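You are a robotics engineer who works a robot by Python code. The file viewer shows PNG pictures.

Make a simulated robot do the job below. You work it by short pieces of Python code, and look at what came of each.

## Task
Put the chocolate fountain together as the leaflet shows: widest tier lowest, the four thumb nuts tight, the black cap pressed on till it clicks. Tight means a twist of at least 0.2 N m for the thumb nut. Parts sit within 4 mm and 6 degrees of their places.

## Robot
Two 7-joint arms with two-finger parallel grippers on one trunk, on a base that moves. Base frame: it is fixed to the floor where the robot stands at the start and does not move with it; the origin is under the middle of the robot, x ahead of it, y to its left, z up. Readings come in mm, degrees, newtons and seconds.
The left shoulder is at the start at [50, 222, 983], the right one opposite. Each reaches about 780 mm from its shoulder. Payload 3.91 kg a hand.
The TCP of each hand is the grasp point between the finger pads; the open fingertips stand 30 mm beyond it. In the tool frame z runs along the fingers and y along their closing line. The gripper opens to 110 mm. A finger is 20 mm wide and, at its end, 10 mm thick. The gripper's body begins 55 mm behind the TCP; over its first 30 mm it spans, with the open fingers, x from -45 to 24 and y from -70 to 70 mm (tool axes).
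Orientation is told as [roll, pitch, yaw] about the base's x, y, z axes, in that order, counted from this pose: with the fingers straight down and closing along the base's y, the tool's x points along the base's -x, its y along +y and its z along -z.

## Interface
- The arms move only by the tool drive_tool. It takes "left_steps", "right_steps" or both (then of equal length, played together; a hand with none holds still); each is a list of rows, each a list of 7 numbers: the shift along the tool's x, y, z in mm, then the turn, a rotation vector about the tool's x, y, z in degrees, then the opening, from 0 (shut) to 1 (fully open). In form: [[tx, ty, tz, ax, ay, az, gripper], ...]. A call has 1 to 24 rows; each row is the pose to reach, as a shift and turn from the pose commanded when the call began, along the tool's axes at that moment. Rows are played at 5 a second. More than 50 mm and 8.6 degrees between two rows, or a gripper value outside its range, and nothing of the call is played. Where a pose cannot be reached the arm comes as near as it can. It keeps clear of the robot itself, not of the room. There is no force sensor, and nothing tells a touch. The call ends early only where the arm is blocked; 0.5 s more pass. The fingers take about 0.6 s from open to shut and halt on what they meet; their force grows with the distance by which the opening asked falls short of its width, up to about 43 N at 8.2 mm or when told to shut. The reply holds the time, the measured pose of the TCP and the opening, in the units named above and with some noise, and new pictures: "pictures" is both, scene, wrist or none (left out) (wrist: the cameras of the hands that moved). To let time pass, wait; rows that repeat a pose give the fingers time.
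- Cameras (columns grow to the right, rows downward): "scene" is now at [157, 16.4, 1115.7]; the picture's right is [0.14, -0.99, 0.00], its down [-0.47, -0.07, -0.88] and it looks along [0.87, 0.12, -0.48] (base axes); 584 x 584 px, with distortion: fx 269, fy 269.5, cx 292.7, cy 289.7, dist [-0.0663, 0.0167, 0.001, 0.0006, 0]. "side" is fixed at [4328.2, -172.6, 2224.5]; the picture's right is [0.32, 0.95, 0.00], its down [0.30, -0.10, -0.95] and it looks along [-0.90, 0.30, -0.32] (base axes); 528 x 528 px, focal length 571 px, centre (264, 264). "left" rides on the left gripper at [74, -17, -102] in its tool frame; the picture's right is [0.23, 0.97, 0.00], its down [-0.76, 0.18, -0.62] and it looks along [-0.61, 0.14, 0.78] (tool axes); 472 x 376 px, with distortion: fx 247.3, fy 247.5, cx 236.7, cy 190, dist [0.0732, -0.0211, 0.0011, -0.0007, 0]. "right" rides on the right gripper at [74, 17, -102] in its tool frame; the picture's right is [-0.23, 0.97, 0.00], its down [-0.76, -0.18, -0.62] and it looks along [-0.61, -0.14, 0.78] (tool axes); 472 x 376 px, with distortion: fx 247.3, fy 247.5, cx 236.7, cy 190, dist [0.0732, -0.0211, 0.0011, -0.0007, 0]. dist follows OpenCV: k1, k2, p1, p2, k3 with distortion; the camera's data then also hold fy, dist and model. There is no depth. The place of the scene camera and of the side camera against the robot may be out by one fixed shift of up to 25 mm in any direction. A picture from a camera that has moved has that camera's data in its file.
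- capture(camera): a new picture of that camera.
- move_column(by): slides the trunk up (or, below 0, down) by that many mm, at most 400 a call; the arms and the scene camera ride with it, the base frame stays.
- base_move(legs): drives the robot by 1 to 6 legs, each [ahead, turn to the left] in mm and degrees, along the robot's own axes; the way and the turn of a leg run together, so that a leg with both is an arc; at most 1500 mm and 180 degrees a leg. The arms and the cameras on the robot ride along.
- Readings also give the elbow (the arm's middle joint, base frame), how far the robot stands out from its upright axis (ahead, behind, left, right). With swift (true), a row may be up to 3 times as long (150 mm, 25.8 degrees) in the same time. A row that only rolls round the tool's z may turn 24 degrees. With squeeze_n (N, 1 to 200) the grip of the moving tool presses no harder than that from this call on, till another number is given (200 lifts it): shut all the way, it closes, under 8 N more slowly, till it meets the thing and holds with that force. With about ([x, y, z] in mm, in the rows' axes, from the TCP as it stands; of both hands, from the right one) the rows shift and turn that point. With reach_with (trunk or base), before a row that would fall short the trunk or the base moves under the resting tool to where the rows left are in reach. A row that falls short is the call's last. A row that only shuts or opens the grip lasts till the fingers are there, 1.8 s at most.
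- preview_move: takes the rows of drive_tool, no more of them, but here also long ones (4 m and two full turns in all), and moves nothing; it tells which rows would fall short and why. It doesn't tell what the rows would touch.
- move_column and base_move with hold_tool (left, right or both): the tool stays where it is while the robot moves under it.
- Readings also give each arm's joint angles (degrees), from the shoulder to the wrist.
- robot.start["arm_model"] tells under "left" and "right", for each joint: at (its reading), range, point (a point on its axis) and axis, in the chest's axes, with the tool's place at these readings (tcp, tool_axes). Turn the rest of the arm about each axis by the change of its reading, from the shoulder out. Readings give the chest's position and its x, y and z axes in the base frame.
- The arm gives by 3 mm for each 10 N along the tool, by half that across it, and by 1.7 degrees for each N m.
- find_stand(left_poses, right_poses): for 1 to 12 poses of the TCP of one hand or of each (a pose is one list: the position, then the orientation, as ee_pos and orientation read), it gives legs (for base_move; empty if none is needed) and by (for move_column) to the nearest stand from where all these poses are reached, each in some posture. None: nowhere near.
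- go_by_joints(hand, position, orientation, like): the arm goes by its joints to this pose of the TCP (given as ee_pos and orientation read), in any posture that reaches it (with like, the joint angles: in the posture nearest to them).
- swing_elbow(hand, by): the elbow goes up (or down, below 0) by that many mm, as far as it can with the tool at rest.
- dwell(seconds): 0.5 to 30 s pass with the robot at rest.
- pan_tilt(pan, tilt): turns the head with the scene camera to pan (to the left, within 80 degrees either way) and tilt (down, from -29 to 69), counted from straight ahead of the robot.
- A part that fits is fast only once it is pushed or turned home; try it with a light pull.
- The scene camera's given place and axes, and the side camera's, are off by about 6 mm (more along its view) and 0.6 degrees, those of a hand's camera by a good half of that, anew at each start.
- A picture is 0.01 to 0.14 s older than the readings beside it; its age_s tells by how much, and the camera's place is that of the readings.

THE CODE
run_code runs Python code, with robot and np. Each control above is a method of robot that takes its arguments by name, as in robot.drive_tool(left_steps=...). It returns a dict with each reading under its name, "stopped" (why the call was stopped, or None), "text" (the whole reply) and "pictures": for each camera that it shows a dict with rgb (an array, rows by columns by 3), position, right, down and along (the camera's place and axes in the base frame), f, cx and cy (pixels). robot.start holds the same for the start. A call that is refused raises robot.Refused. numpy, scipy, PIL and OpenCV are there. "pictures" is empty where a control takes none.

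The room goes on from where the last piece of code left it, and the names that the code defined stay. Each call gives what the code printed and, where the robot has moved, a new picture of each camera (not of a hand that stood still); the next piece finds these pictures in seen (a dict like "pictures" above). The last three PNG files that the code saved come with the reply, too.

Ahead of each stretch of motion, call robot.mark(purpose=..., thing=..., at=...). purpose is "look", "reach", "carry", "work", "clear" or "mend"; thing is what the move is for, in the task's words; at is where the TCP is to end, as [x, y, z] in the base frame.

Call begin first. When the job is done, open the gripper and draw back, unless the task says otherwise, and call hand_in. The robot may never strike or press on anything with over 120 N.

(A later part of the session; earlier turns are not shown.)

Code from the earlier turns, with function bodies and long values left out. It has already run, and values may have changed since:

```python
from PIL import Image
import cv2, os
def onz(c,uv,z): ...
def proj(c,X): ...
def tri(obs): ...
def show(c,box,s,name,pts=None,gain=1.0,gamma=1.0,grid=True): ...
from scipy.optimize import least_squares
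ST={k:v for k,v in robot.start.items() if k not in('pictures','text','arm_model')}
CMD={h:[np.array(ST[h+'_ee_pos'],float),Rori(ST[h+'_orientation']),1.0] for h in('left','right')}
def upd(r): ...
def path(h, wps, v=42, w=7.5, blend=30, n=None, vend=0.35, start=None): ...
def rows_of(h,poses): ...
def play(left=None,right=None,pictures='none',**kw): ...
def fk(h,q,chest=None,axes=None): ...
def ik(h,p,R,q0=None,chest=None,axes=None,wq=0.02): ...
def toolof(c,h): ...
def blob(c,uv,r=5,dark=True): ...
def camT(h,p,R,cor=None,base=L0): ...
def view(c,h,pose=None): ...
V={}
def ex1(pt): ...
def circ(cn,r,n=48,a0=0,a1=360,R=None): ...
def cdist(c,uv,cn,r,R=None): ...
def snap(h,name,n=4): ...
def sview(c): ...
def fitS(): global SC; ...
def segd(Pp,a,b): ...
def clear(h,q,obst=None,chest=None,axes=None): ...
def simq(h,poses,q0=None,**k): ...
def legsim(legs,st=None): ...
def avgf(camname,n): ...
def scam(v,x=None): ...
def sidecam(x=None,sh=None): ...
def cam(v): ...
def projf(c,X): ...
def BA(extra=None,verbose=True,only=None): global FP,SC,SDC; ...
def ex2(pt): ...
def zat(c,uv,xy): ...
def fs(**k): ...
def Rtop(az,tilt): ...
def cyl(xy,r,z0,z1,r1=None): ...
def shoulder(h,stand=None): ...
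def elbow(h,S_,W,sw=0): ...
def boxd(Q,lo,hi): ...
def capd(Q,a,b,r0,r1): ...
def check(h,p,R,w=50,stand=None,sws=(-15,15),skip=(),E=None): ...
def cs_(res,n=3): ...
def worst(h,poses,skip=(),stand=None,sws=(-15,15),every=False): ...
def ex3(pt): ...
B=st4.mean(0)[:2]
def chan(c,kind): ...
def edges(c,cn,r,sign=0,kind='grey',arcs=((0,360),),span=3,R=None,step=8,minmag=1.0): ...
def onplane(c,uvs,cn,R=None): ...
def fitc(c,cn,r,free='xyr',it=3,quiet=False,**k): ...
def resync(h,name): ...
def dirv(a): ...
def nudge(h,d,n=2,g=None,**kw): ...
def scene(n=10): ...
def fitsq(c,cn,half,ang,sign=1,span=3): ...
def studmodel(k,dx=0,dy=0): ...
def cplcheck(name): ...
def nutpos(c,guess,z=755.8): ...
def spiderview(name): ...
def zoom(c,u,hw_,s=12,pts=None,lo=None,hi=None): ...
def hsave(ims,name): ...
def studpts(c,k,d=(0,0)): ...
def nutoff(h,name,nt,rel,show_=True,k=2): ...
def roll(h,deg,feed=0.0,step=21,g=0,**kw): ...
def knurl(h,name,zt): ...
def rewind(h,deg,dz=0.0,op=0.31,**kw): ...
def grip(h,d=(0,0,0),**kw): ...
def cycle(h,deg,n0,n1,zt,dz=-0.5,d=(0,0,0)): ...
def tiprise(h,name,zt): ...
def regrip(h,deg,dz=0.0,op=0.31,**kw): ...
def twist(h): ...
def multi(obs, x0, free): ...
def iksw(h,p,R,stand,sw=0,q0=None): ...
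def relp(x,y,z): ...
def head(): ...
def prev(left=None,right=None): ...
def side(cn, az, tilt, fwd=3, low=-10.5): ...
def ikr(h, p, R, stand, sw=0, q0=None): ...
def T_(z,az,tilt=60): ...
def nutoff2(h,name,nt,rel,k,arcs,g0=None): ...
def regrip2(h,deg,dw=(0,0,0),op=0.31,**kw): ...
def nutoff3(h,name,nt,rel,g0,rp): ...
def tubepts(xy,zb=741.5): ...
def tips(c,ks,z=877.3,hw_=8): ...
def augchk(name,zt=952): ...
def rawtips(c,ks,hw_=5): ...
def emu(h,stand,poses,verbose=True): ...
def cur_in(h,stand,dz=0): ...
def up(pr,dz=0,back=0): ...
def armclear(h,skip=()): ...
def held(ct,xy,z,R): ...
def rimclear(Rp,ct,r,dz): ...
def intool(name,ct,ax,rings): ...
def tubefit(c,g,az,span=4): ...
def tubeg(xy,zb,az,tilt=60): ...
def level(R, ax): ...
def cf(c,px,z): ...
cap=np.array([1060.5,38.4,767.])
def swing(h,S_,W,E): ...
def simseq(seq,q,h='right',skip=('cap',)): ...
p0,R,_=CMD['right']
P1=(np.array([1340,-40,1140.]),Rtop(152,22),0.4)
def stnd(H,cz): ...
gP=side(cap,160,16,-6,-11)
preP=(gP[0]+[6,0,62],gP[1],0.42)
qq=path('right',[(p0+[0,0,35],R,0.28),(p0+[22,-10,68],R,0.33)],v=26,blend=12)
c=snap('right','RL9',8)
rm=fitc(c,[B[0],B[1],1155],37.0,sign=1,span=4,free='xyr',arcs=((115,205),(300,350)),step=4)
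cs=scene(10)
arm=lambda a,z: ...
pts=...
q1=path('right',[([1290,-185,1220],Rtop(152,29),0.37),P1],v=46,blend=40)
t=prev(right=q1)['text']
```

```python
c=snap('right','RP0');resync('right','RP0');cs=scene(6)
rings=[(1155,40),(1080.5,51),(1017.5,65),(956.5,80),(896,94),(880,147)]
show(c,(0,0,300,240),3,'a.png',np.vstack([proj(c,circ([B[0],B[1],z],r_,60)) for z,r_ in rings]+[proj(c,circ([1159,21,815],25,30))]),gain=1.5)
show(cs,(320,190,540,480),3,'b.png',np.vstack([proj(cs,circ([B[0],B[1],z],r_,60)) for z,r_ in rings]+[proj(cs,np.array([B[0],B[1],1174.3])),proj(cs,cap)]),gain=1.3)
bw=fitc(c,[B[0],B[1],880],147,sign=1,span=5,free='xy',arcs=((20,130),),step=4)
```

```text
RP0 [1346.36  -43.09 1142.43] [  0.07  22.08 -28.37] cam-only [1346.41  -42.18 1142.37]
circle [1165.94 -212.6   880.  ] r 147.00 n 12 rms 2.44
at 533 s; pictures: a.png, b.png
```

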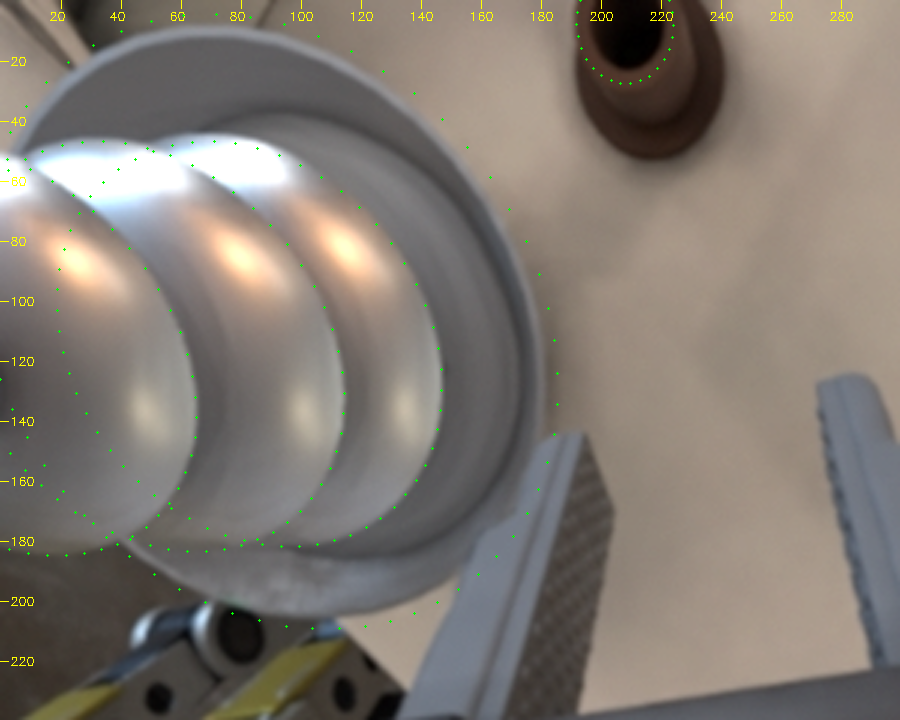

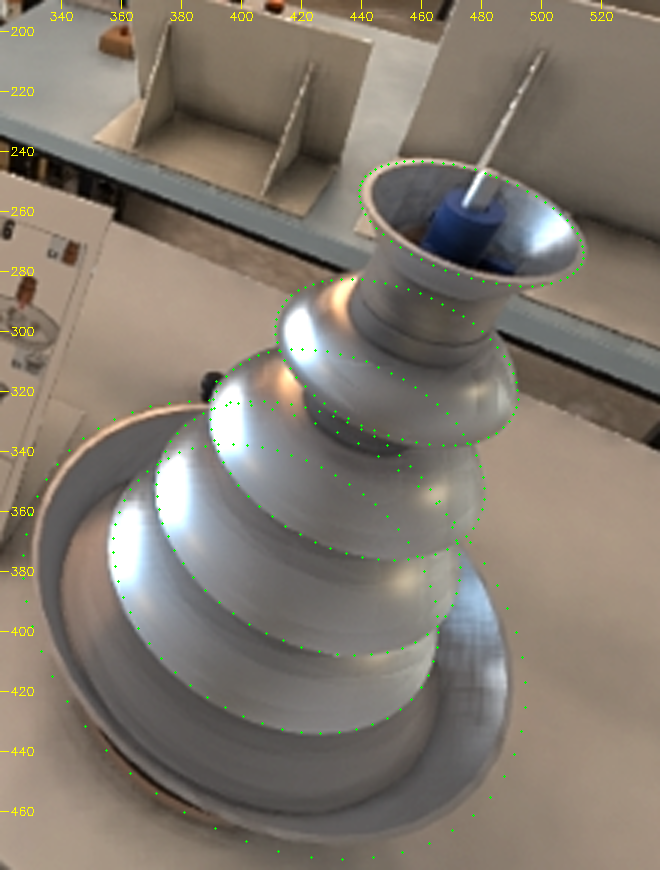

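```python
r=upd(robot.move_column(by=-150));r=upd(robot.pan_tilt(pan=-55,tilt=35))
c=snap('right','RP1');resync('right','RP1');armclear('right');print(ST['chest position'],ST['right_joint angles'])
q2=path('right',[([1215,42,925],Rtop(158,17),0.42),([1112,44,885],gP[1],0.42),preP],v=42,blend=35)
ch=ST['chest position'];stn=(ch[0],ch[1],head(),ch[2])
q=simseq([('b',stn,*x) for x in q2+[(gP[0],gP[1],0.4)]],np.array(ST['right_joint angles']))
print(prev(right=q2+[(gP[0],gP[1],0.4)])['text'])
```

```text
RP1 [1346.64  -43.35  992.96] [  0.05  22.1  -28.3 ] cam-only [1346.09  -43.1   993.12]
elbow [1579.8 -313.6 1166.9] d384 pitch71 bowl:fing 107 tier3:body 123 tier2:fing 131 tier4:body 132 forearm-table 360
[1262.3, -662.8, 1089.6] [67.5, 132.0, -69.2, 105.9, -66.0, 69.1, -24.0]
b [1329.  -32.  984.] [ 66. 128. -69. 104. -67.  68. -23.] e0 sw 10 [1567. -293. 1165.] d391 pitch70 bowl:fing 98 tier3:body 115
b [1301.  -14.  969.] [ 63. 121. -67. 100. -70.  68. -21.] e0 sw 10 [1547. -262. 1158.] d406 pitch69 bowl:fing 85 tier3:body 109
b [1272.    5.  954.] [ 61. 114. -66.  95. -73.  69. -20.] e0 sw 10 [1525. -233. 1146.] d424 pitch70 bowl:fing 77 tier2:body 109
b [1243.   24.  940.] [ 60. 106. -63.  89. -76.  71. -20.] e0 sw 8 [1498. -207. 1129.] d444 pitch72 bowl:fing 77 holder:fing 104
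b [1213.   39.  925.] [ 60.  98. -61.  83. -80.  73. -20.] e0 sw 4 [1469. -185. 1109.] d465 pitch74 bowl:fing 79 holder:fing 80
b [1179.   43.  911.] [ 60.  91. -60.  80. -84.  74. -18.] e0 sw 0 [1444. -171. 1093.] d474 pitch75 holder:fing 64 bowl:fing 74
b [1145.   43.  898.] [ 62.  85. -60.  77. -88.  75. -16.] e0 sw -2 [1416. -160. 1077.] d484 pitch75 holder:fing 50 bowl:body 64
b [1111.   43.  882.] [ 63.  78. -61.  73. -92.  75. -15.] e0 sw -6 [1387. -153. 1063.] d495 pitch75 holder:fing 44 bowl:body 52
b [1082.   39.  859.] [ 62.  73. -62.  70. -94.  73. -13.] e0 sw -6 [1364. -150. 1050.] d502 pitch73 bowl:body 38 tier3:fore 50
b [1071.   37.  850.] [ 62.  71. -62.  69. -95.  72. -12.] e0 sw -6 [1354. -149. 1045.] d506 pitch72 bowl:body 36 tier3:fore 42
b [1065.   37.  788.] [ 57.  67. -64.  63. -95.  64. -14.] e0 sw -2 [1340. -152. 1024.] d519 pitch64 holder:body 14 bowl:body 25
PREVIEW every row is in reach
every row is in reach
at 536 s; pictures: scene, right, left, side
```

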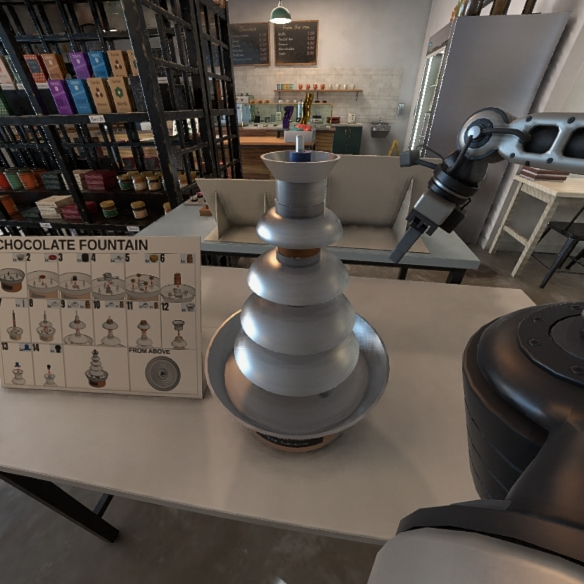

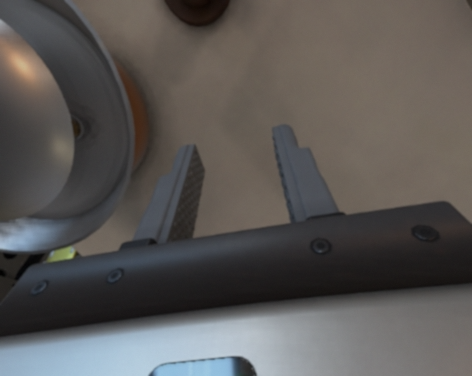

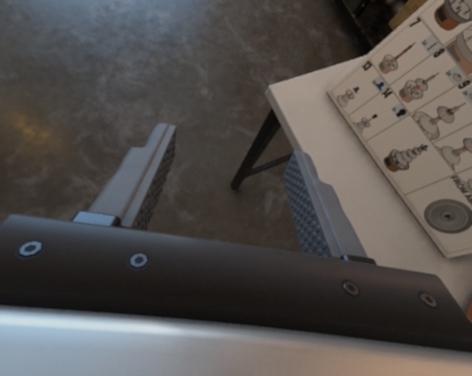

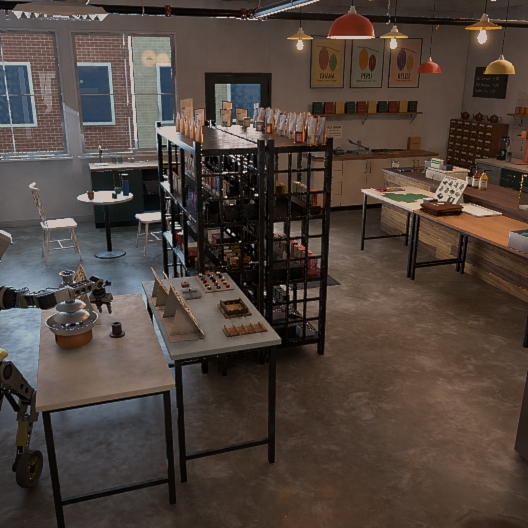

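```python
cs=scene(10);V['S_12']=cs
show(cs,(0,335,130,395),8,'b.png',gain=1.3)
r=play(right=q2)
c=snap('right','RP2',6);armclear('right',skip=('cap',));print(ST['right_joint angles'])
u=proj(c,cap);print(u)
show(c,(u[0]-40,u[1]-35,u[0]+40,u[1]+45),10,'a.png',np.vstack([proj(c,circ(cap,11,20))]),gain=2.5,gamma=0.8)
```

```text
RP2 [1070.42   36.61  845.23] [  0.1  15.7 -20.4] cam-only [1070.14   37.13  845.55]
elbow [1350.  -152.5 1037. ] d506 pitch73 bowl:body 35 tier3:fore 37 tier2:fore 53 tier4:upper 54 forearm-table 230
[57.4, 70.0, -55.4, 68.6, -97.9, 74.0, -12.1]
[237.45 132.32]
at 539 s; pictures: scene, right, side, b.png, a.png
```

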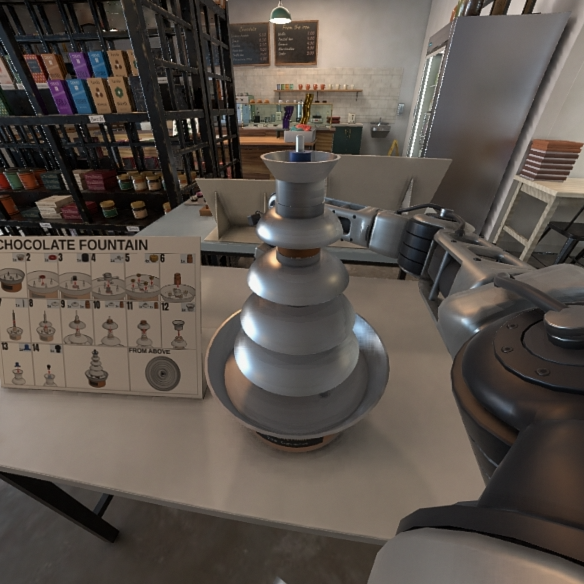

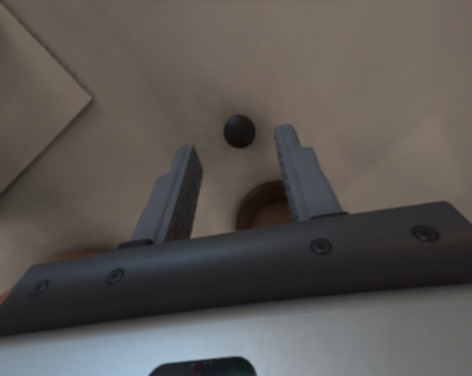

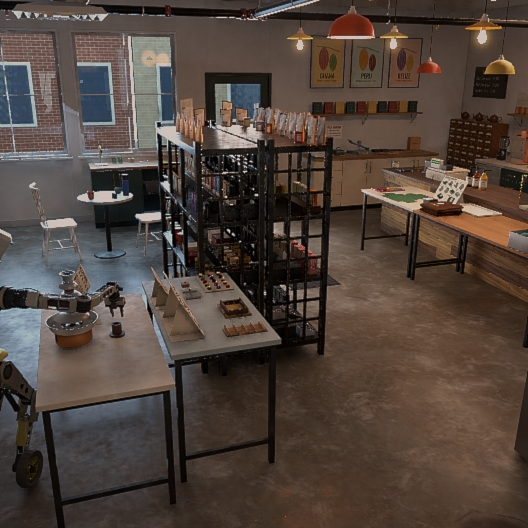

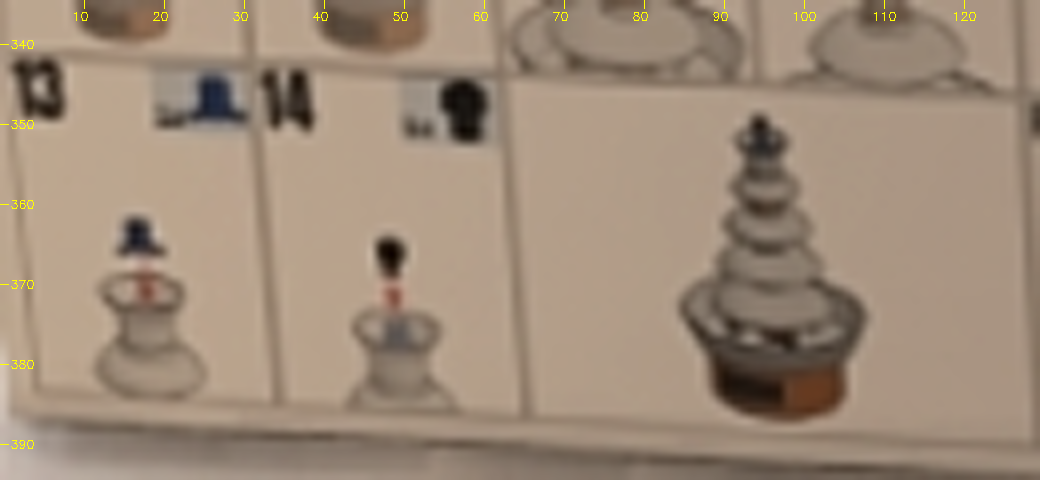

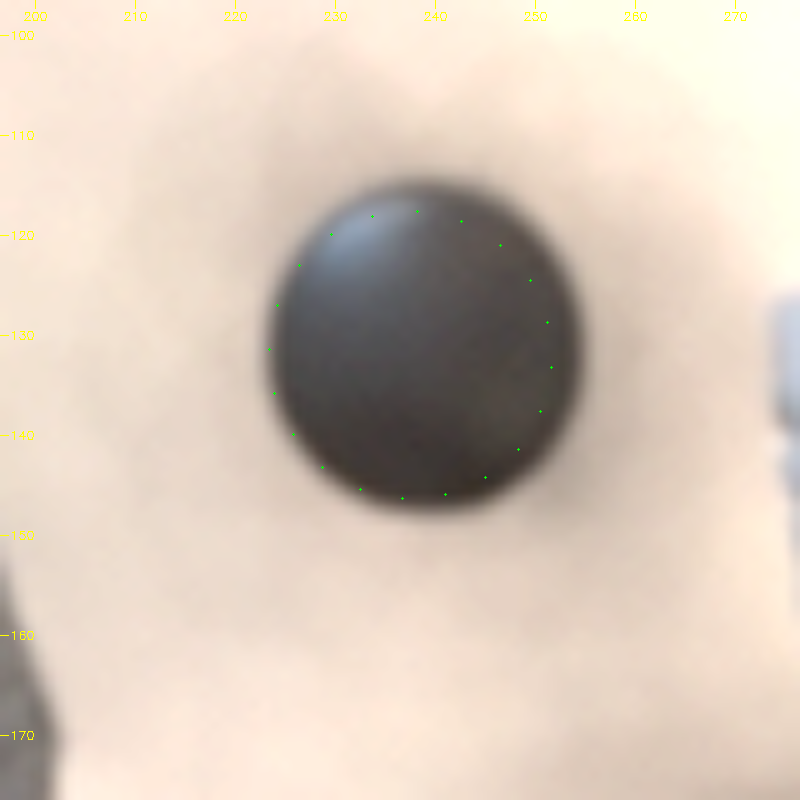

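```python
L=[]
cp=np.array([1059.8,39.5,758.])
for k,vv in V.items():
    try:
        cc=cam(vv) if 'h' in vv else (scam(vv) if 'head' in vv and False else vv)
        u=proj(cc,cp);dv=cp-np.array(cc['position']);D=np.linalg.norm(dv)
        H_,W_=cc['rgb'].shape[:2]
        if dv@np.array(cc['along'])>0 and 12<u[0]<W_-12 and 12<u[1]<H_-12:
            px=cc['rgb'][int(u[1])-1:int(u[1])+2,int(u[0])-1:int(u[0])+2].mean()
            if px<55: L.append((round(D),k,round(np.degrees(np.arcsin(-dv[2]/D))),u.round(0),cc))
    except Exception as e: pass
L.sort(key=lambda x:x[0])
print([(x[0],x[1],x[2]) for x in L[:40]])
sel=[x for x in L if x[2]<55][:15]
ims=[]
for D,k,el,u,cc in sel:
    im=zoom(cc,u,14,8);cv2.putText(im,'%s %d %d'%(k,D,el),(5,215),0,0.5,(0,255,0),1);ims.append(im)
while len(ims)%5: ims.append(ims[0]*0)
Image.fromarray(np.vstack([np.hstack(ims[i:i+5]) for i in range(0,len(ims),5)])).save('a.png')
```

```text
[(187, 'R10', 46), (187, 'R11', 46), (207, 'RP2', 80), (221, 'R9', 57), (347, 'RB1', 31), (350, 'LA4', 34), (352, 'RD5', 44), (375, 'RD3', 42), (378, 'RD2', 43), (403, 'RD1', 45), (406, 'R45', 36), (406, 'R47', 36), (407, 'R41', 36), (407, 'R43', 36), (412, 'R39', 36), (412, 'R44', 35), (413, 'R36', 36), (413, 'R37', 36), (413, 'R42', 35), (414, 'R33', 36), (419, 'L12', 35), (420, 'R32', 37), (423, 'R30', 37), (423, 'R31', 37), (428, 'L11', 37), (433, 'L10', 37), (439, 'L9', 38), (439, 'R29', 40), (448, 'RW10', 43), (458, 'RW9', 45), (468, 'RW8', 46), (488, 'RU8', 49), (489, 'LB5', 48), (493, 'RU7', 49), (501, 'LB4', 50), (504, 'RU6', 50), (509, 'LB3', 51), (531, 'RM9', 52), (532, 'LR8', 53), (546, 'RM8', 54)]
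at 539 s; pictures: a.png
```

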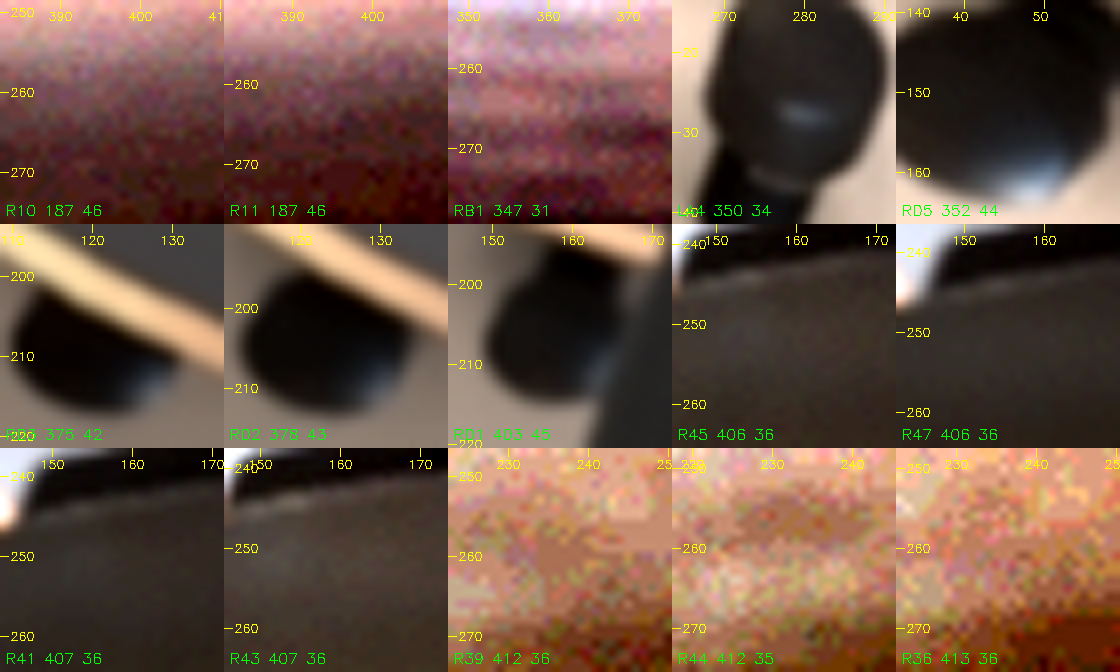

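```python
names=['RD5','RD1','RW10','RW9','RW8','RU8','RV7','RS8','LB5','RP2']
ims=[]
for k in names:
    cc=cam(V[k]);u=proj(cc,cp-[0,0,3]);hw=22
    im=zoom(cc,u,hw,6);D=np.linalg.norm(cp-np.array(cc['position']));cv2.putText(im,'%s %d'%(k,D),(5,255),0,0.5,(0,255,0),1);ims.append(im)
Image.fromarray(np.vstack([np.hstack(ims[i:i+5]) for i in range(0,len(ims),5)])).save('a.png')
```

```text
at 539 s; pictures: a.png
```

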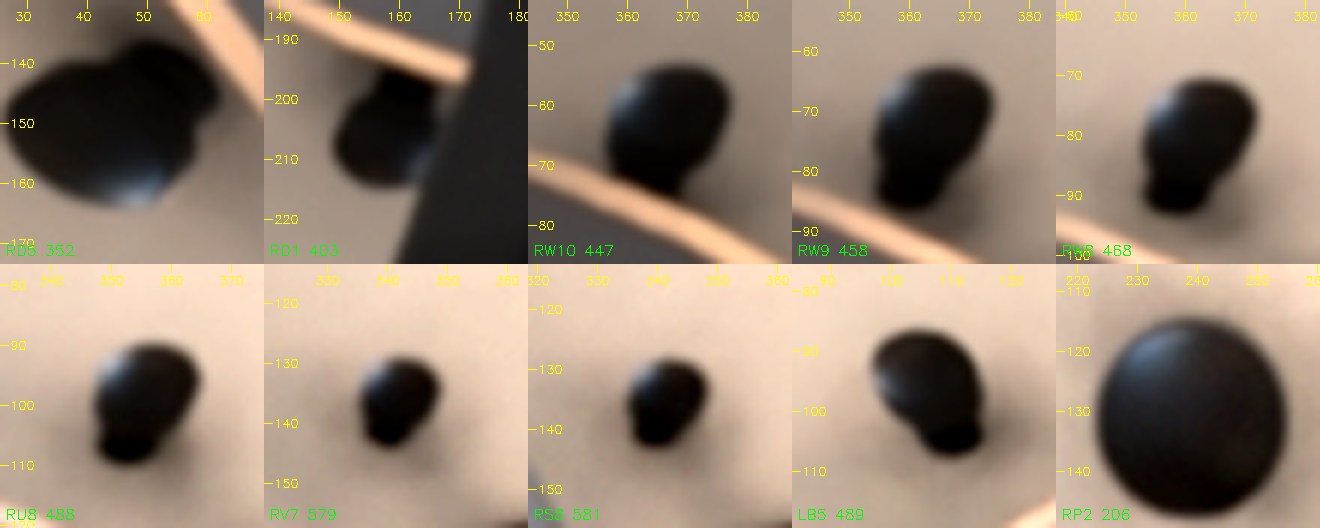

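```python
from scipy.spatial import ConvexHull
from skimage import measure as _m
```

```text
Traceback (most recent call last):
  File "code258", line 2, in <module>
    from skimage import measure as _m
ModuleNotFoundError: No module named 'skimage'
at 539 s; pictures: none, as the robot has not moved
```

```python
def capmodel(xy,prof,n=36):
    return [circ([xy[0],xy[1],741.5+z],r_,n) for z,r_ in prof]
def sil(cc,xy,prof,box,s=8):
    x0,y0,x1,y1=box;m=np.zeros(((y1-y0)*s,(x1-x0)*s),np.uint8);rs=[proj(cc,q) for q in capmodel(xy,prof)]
    for a,b_ in zip(rs[:-1],rs[1:]):
        P_=((np.vstack([a,b_])-[x0,y0]+.5)*s*16).astype(np.int32);cv2.fillConvexPoly(m,cv2.convexHull(P_),255,cv2.LINE_AA,4)
    return m
def mkprof(x):
    rs,z1,zb0,R_,zb1,zt,rt=x
    return [(0,rs),(z1,rs),(zb0,R_),(zb1,R_)]+[(zb1+(zt-zb1)*np.sin(t),rt+(R_-rt)*np.cos(t)) for t in np.linspace(0.3,np.pi/2,5)]
views=['RW9','RW8','RU8','LB5','RD5','RV7','RP2']
data=[]
for k in views:
    cc=cam(V[k]);u=proj(cc,cp-[0,0,3]);box=(int(u[0])-22,int(u[1])-22,int(u[0])+22,int(u[1])+22)
    g=cc['rgb'][box[1]:box[3],box[0]:box[2]].astype(float)[...,0]
    bg=np.percentile(g,60);fg=np.percentile(g,3)
    a=np.clip((0.72*bg-g)/(0.72*bg-fg-0.25*bg),0,1)
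    data.append((cc,box,a))
from scipy.ndimage import gaussian_filter
def res(t):
    out=[]
    for i,(cc,box,a) in enumerate(data):
        m=sil(cc,cp[:2]+t[7+2*i:9+2*i],mkprof(t[:7]),box)/255.
        m=cv2.resize(m,(44,44),interpolation=cv2.INTER_AREA);out.append((gaussian_filter(m,0.7)-a).ravel())
    return np.concatenate(out+[0.05*t[7:]])
t0=np.r_[8.5,9,13,13,21,28,2,np.zeros(2*len(data))]
def jac(t):
    J=[];
    for i in range(len(t)):
        d=np.zeros(len(t));d[i]=0.4;J.append((res(t+d)-res(t-d))/0.8)
    return np.array(J).T
s=least_squares(res,t0,jac=jac,max_nfev=15,loss='soft_l1',f_scale=0.3);print(s.x[:7],s.x[7:].reshape(-1,2))
ims=[]
for i,(cc,box,a) in enumerate(data):
    m=sil(cc,cp[:2]+s.x[7+2*i:9+2*i],mkprof(s.x[:7]),box,6);im=zoom(cc,(box[0]+22,box[1]+22),22,6)
    cn,_=cv2.findContours((m>127).astype(np.uint8),cv2.RETR_EXTERNAL,cv2.CHAIN_APPROX_NONE);cv2.drawContours(im,cn,-1,(0,255,0),1);ims.append(im)
cc=cam(V['LA4']);ims.append(zoom(cc,proj(cc,cp),22,6))
Image.fromarray(np.vstack([np.hstack(ims[i:i+4]) for i in range(0,8,4)])).save('a.png')
```

```text
[10.12 12.72 15.03 12.43 18.51 33.05 -2.79] [[ 3.12 -2.5 ]
 [ 3.79 -3.3 ]
 [ 3.44 -1.47]
 [ 2.97  0.25]
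 [ 4.02  0.13]
 [ 2.1  -3.2 ]
 [ 2.15 -0.85]]
at 539 s; pictures: a.png
```

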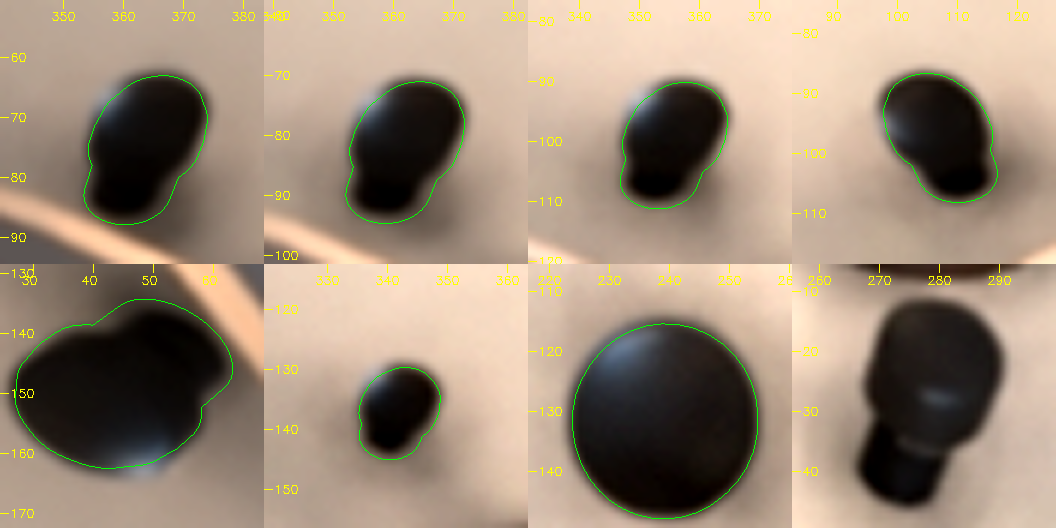

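```python
cc=cam(V['LA4']);print(cc['position'],cc['down'])
u=proj(cc,cp);
xy=onz(cc,(273.3,39.8),741.5);print(xy)
prof=[(0,8),(14,8),(16,11),(22,13),(28,11),(31,6)]
im=zoom(cc,u+[-2,2],24,18,lo=0,hi=110)
im2=zoom(cc,u+[-2,2],24,18,pts=np.vstack([proj(cc,q) for q in capmodel(xy,prof,24)]),lo=0,hi=110)
Image.fromarray(np.hstack([im,im2])).save('a.png')
print([ (k,np.round(np.linalg.norm(cp-np.array(cam(V[k])['position'])))) for k in ('LA0','LA1','LA2','LA3','LA4')])
ims=[]
for k in ('LA0','LA1','LA2','LA3'):
    c2=cam(V[k]);ims.append(zoom(c2,proj(c2,cp),24,6))
Image.fromarray(np.hstack(ims)).save('b.png')
```

```text
[799.49 167.72 953.  ] [-0.94  0.07 -0.34]
[1062.36   38.67  741.5 ]
[('LA0', np.float64(376.0)), ('LA1', np.float64(364.0)), ('LA2', np.float64(318.0)), ('LA3', np.float64(320.0)), ('LA4', np.float64(350.0))]
at 539 s; pictures: a.png, b.png
```

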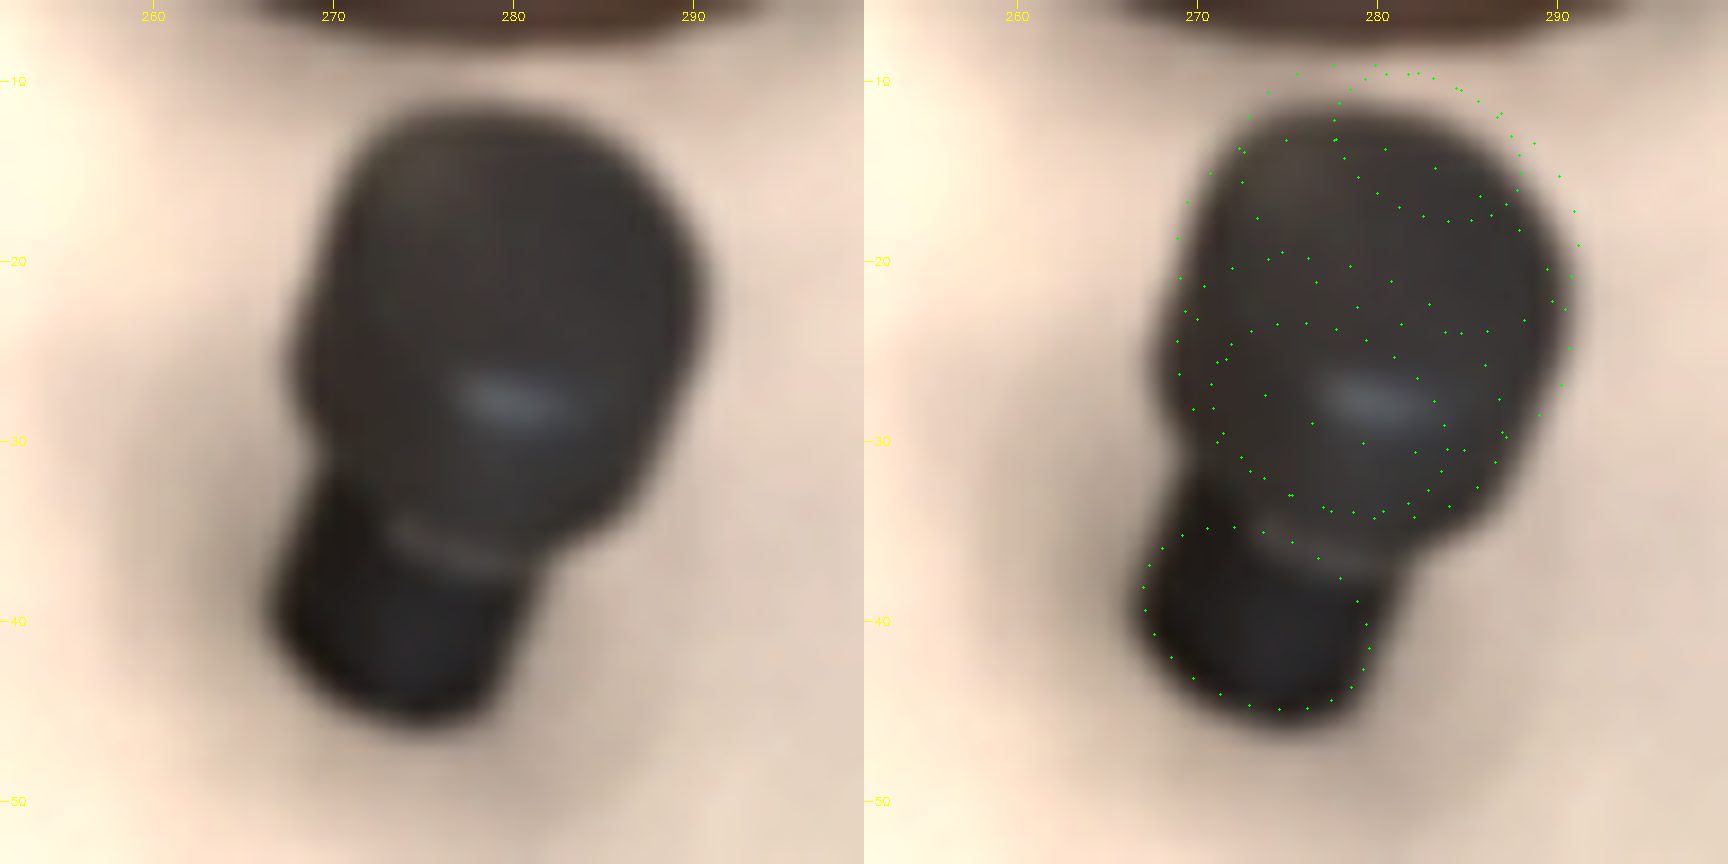

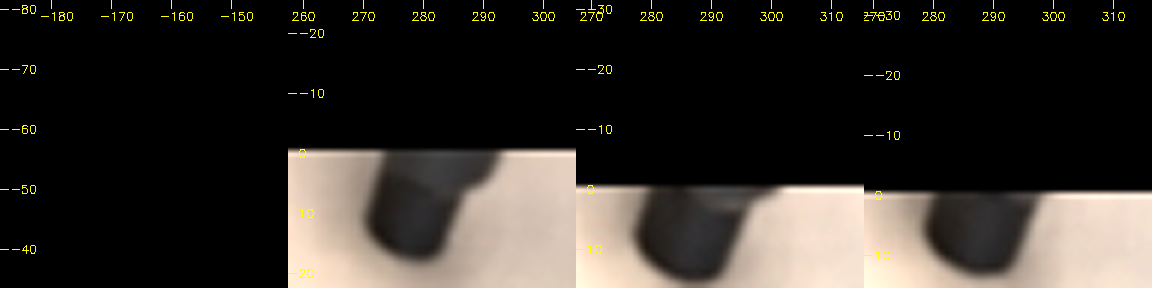

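```python
box=(255,9,299,53);g=cc['rgb'][box[1]:box[3],box[0]:box[2]].astype(float)[...,0]
a=np.clip((88-g)/(88-30),0,1);print(np.percentile(g,[3,20,50,80]))
def mk2(x):
    rs,z1,R_,zb1,zt=x
    return [(0,rs),(z1,rs),(z1+0.01,R_),(zb1,R_)]+[(zb1+(zt-zb1)*np.sin(t),R_*np.cos(t)+.01) for t in np.linspace(0.3,np.pi/2,5)]
def res(t):
    m=cv2.resize(sil(cc,t[5:7],mk2(t[:5]),box)/255.,(44,44),interpolation=cv2.INTER_AREA);return (gaussian_filter(m,0.6)-a).ravel()
s=least_squares(res,[8.3,15,12.6,23,28,1062.4,38.7],jac=jac,max_nfev=20,loss='soft_l1',f_scale=0.3);print(s.x)
m=sil(cc,s.x[5:7],mk2(s.x[:5]),box,14);im=zoom(cc,(box[0]+22,box[1]+22),22,14,lo=0,hi=110)
cn,_=cv2.findContours((m>127).astype(np.uint8),cv2.RETR_EXTERNAL,cv2.CHAIN_APPROX_NONE);cv2.drawContours(im,cn,-1,(0,255,0),1);Image.fromarray(im).save('a.png')
c=cam(V['RP2']);kn=fitc(c,onz(c,(239,131.3),762),12.8,sign=1,span=2.5,free='xyr',step=10)
```

```text
[ 18.  27.  88. 101.]
[   9.11   15.46   12.21   24.54   29.19 1061.12   39.3 ]
circle [1061.34   38.99  762.  ] r 12.90 n 36 rms 0.17
at 539 s; pictures: a.png
```

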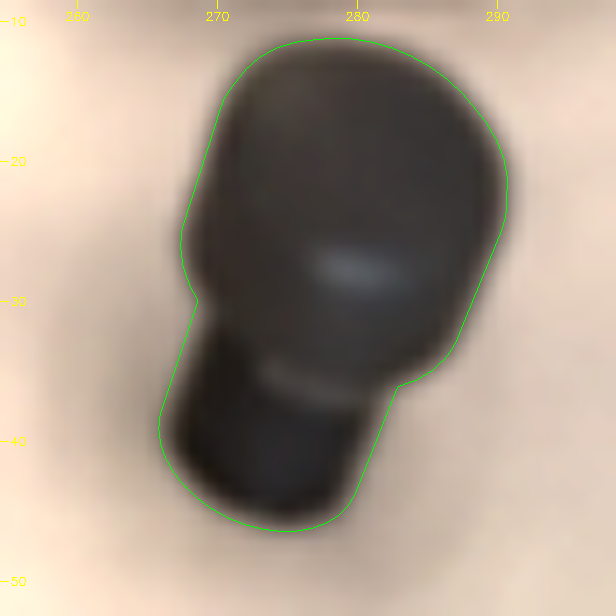

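```python
capb=np.array([1061.3,39.0,741.5]);resync('right','RP2')
gP=side(capb+[0,0,20],160,16,-8,-7.5);print(gP[0],gP[1].T@(capb+[0,0,20]-gP[0]))
qq=path('right',[(gP[0]+[0,0,20],gP[1],0.41),(gP[0],gP[1],0.38)],v=20,blend=10)
q=simseq([('b',stn,*x) for x in qq],np.array(ST['right_joint angles']))
hc=fitc(c,[1159,21,815],25,sign=1,span=8,free='xy',arcs=((160,230),),step=6)
show(c,(200,150,320,250),7,'a.png',np.vstack([proj(c,circ([1159,21,815],25,40)),proj(c,circ([1159,21,752],45,40))]),gain=2)
t=prev(right=qq)['text'];print(t)
```

```text
[1067.56   36.72  785.59] [-0.24 -0.   25.  ]
b [1070.   37.  833.] [ 56.  69. -56.  68. -98.  72. -13.] e0 sw -8 [1351. -151. 1032.] d509 pitch72 bowl:body 33 tier3:fore 37
b [1068.   37.  813.] [ 54.  68. -56.  66. -98.  69. -13.] e0 sw -6 [1348. -152. 1025.] d512 pitch69 bowl:body 28 tier3:fore 35
b [1068.   37.  794.] [ 53.  67. -57.  65. -98.  67. -14.] e0 sw -6 [1344. -154. 1018.] d517 pitch66 holder:body 19 bowl:body 25
b [1068.   37.  786.] [ 52.  67. -57.  64. -98.  66. -15.] e0 sw -6 [1343. -154. 1016.] d518 pitch65 holder:body 11 bowl:body 23
circle [1153.01   -5.47  815.  ] r 25.00 n 6 rms 0.88
PREVIEW every row is in reach
every row is in reach
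at 539 s; pictures: scene, side, a.png
```

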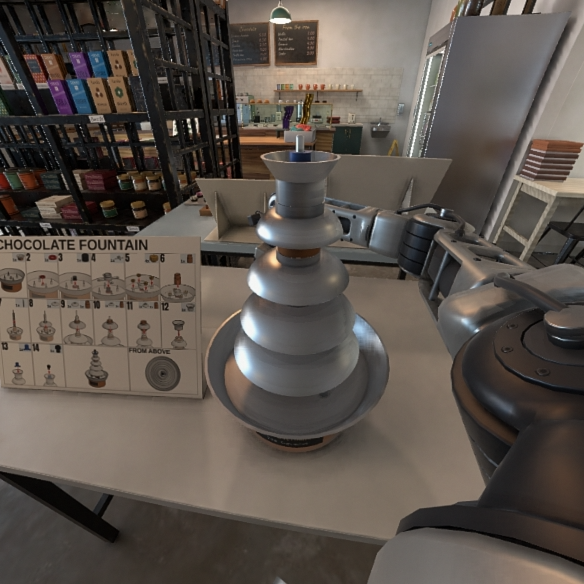

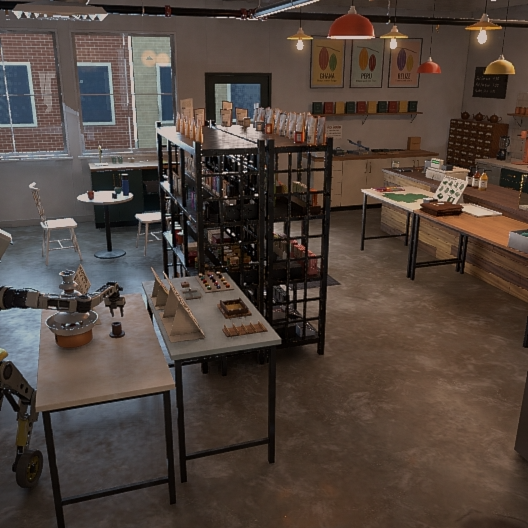

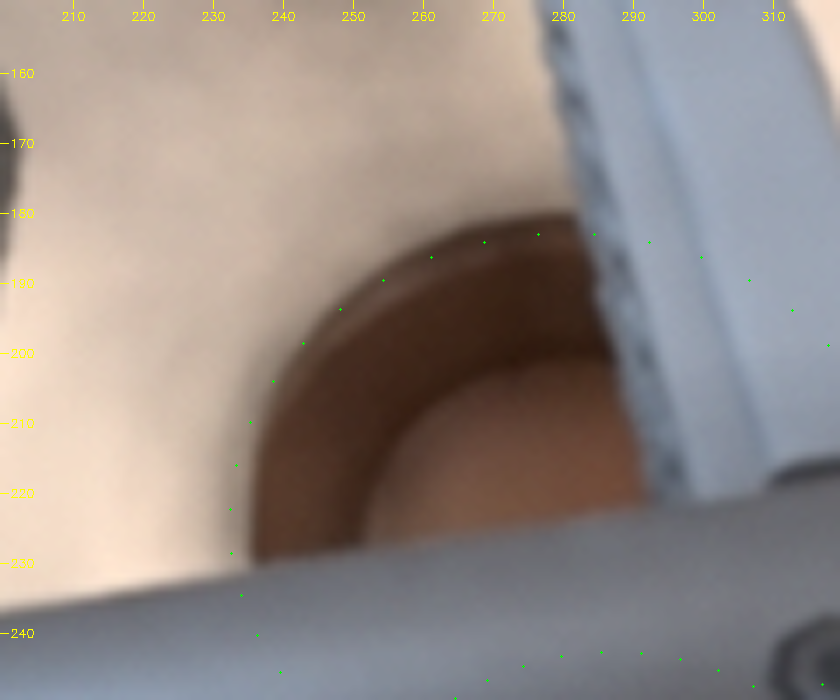

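```python
TP=14;gP=side(capb+[0,0,20],160,TP,-8.2,-7.2);print(gP[0],gP[1].T@(capb+[0,0,20]-gP[0]))
qq=path('right',[(gP[0]+[0,0,20],gP[1],0.41),(gP[0],gP[1],0.38)],v=18,blend=10)
q=simseq([('b',stn,*qq[-1])],np.array(ST['right_joint angles']))
t=prev(right=qq)['text'];print(t)
if 'every row' in t:
    r=play(right=qq)
    c=snap('right','RP3',6);v=V['RP3'];armclear('right',skip=('cap',))
    kn=fitc(c,capb+[0,0,20],12.9,sign=1,span=3.5,free='xyr',step=10)
    cur=v['R'].T@(kn[0]-v['p']);want=gP[1].T@(capb+[0,0,20]-gP[0]);print(cur,want,cur-want)
    show(c,(180,95,300,215),7,'a.png',kn[2],gain=2)
```

```text
[1066.71   37.03  785.83] [-0.3 -0.  25. ]
b [1067.   37.  786.] [ 53.  65. -57.  62. -99.  68. -15.] e0 sw -6 [1335. -154. 1014.] d523 pitch68 holder:body 14 tier2:fore 25
PREVIEW every row is in reach
every row is in reach
RP3 [1068.3    35.89  787.96] [ -0.11  14.36 -19.47] cam-only [1068.01   36.67  788.02]
elbow [1340.2 -154.4 1021.7] d520 pitch67 holder:body 15 bowl:body 24 tier2:fore 30 tier3:fore 30 forearm-table 183
circle [1062.57   37.39  761.5 ] r 13.14 n 36 rms 0.50
[-0.84 -0.45 27.1 ] [-0.3 -0.  25. ] [-0.54 -0.45  2.1 ]
at 540 s; pictures: scene, right, side, a.png
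```

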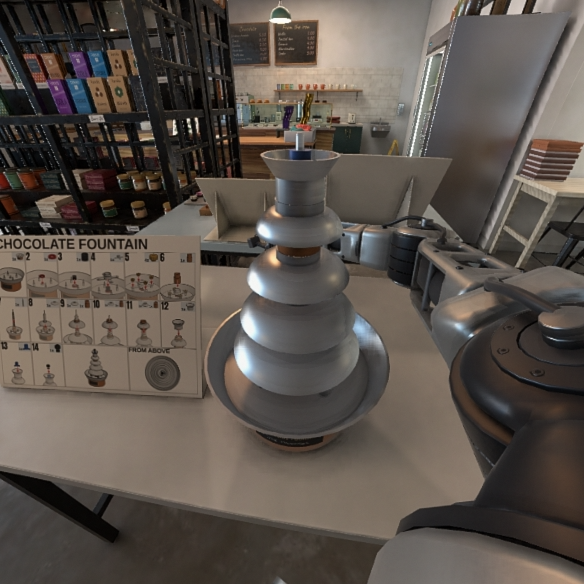

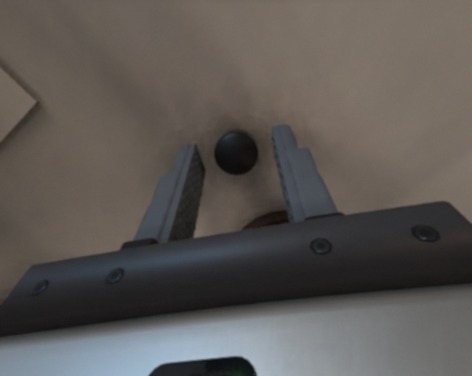

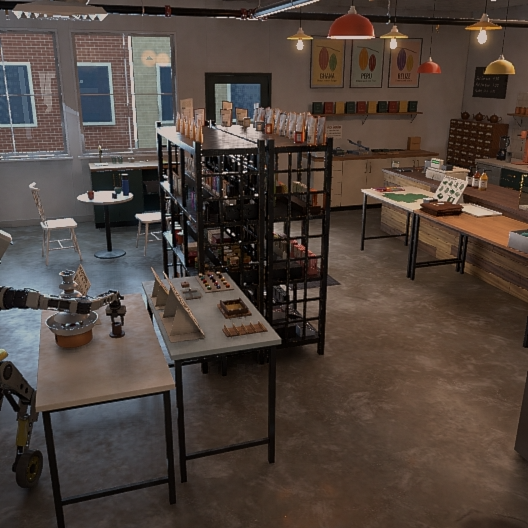

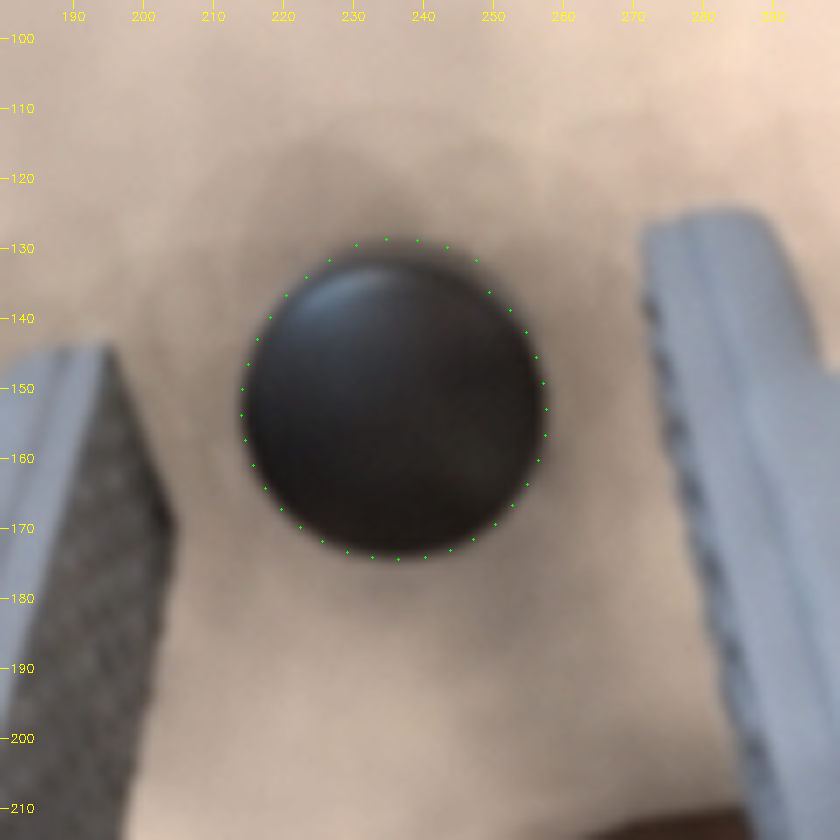

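```python
p0,R,_=CMD['right'];p1=p0+R@np.array([-0.5,-0.3,2.3])
r=play(right=[(p1,R,0.33),(p1,R,0.3),(p1,R,0)])
print(ST['right_width'])
c=snap('right','RP4',6);v=V['RP4']
kn=fitc(c,capb+[1,-1,20],12.9,sign=1,span=3.5,free='xy',arcs=((160-50,160+50),(160+135,160+225)),step=8)
cpk=v['R'].T@(kn[0]-v['p']);ax=v['R'].T@np.array([0,0,1.]);print(cpk,ax)
cb=cpk-20*ax
show(c,(180,95,300,215),7,'a.png',np.vstack([kn[2],proj(c,intool('RP4',cpk,ax,[(12.4,4.5),(12.4,-4.5),(8.5,-20)]))]),gain=2)
show(c,(180,95,300,215),7,'b.png',gain=2)
```

```text
23.8
RP4 [1067.4    38.47  785.41] [ -0.11  14.35 -19.5 ] cam-only [1067.31   38.73  785.93]
circle [1061.65   40.21  761.5 ] r 12.90 n 23 rms 0.75
[-0.11 -0.23 24.66] [ 0.25 -0.   -0.97]
at 541 s; pictures: scene, right, side, a.png, b.png
```

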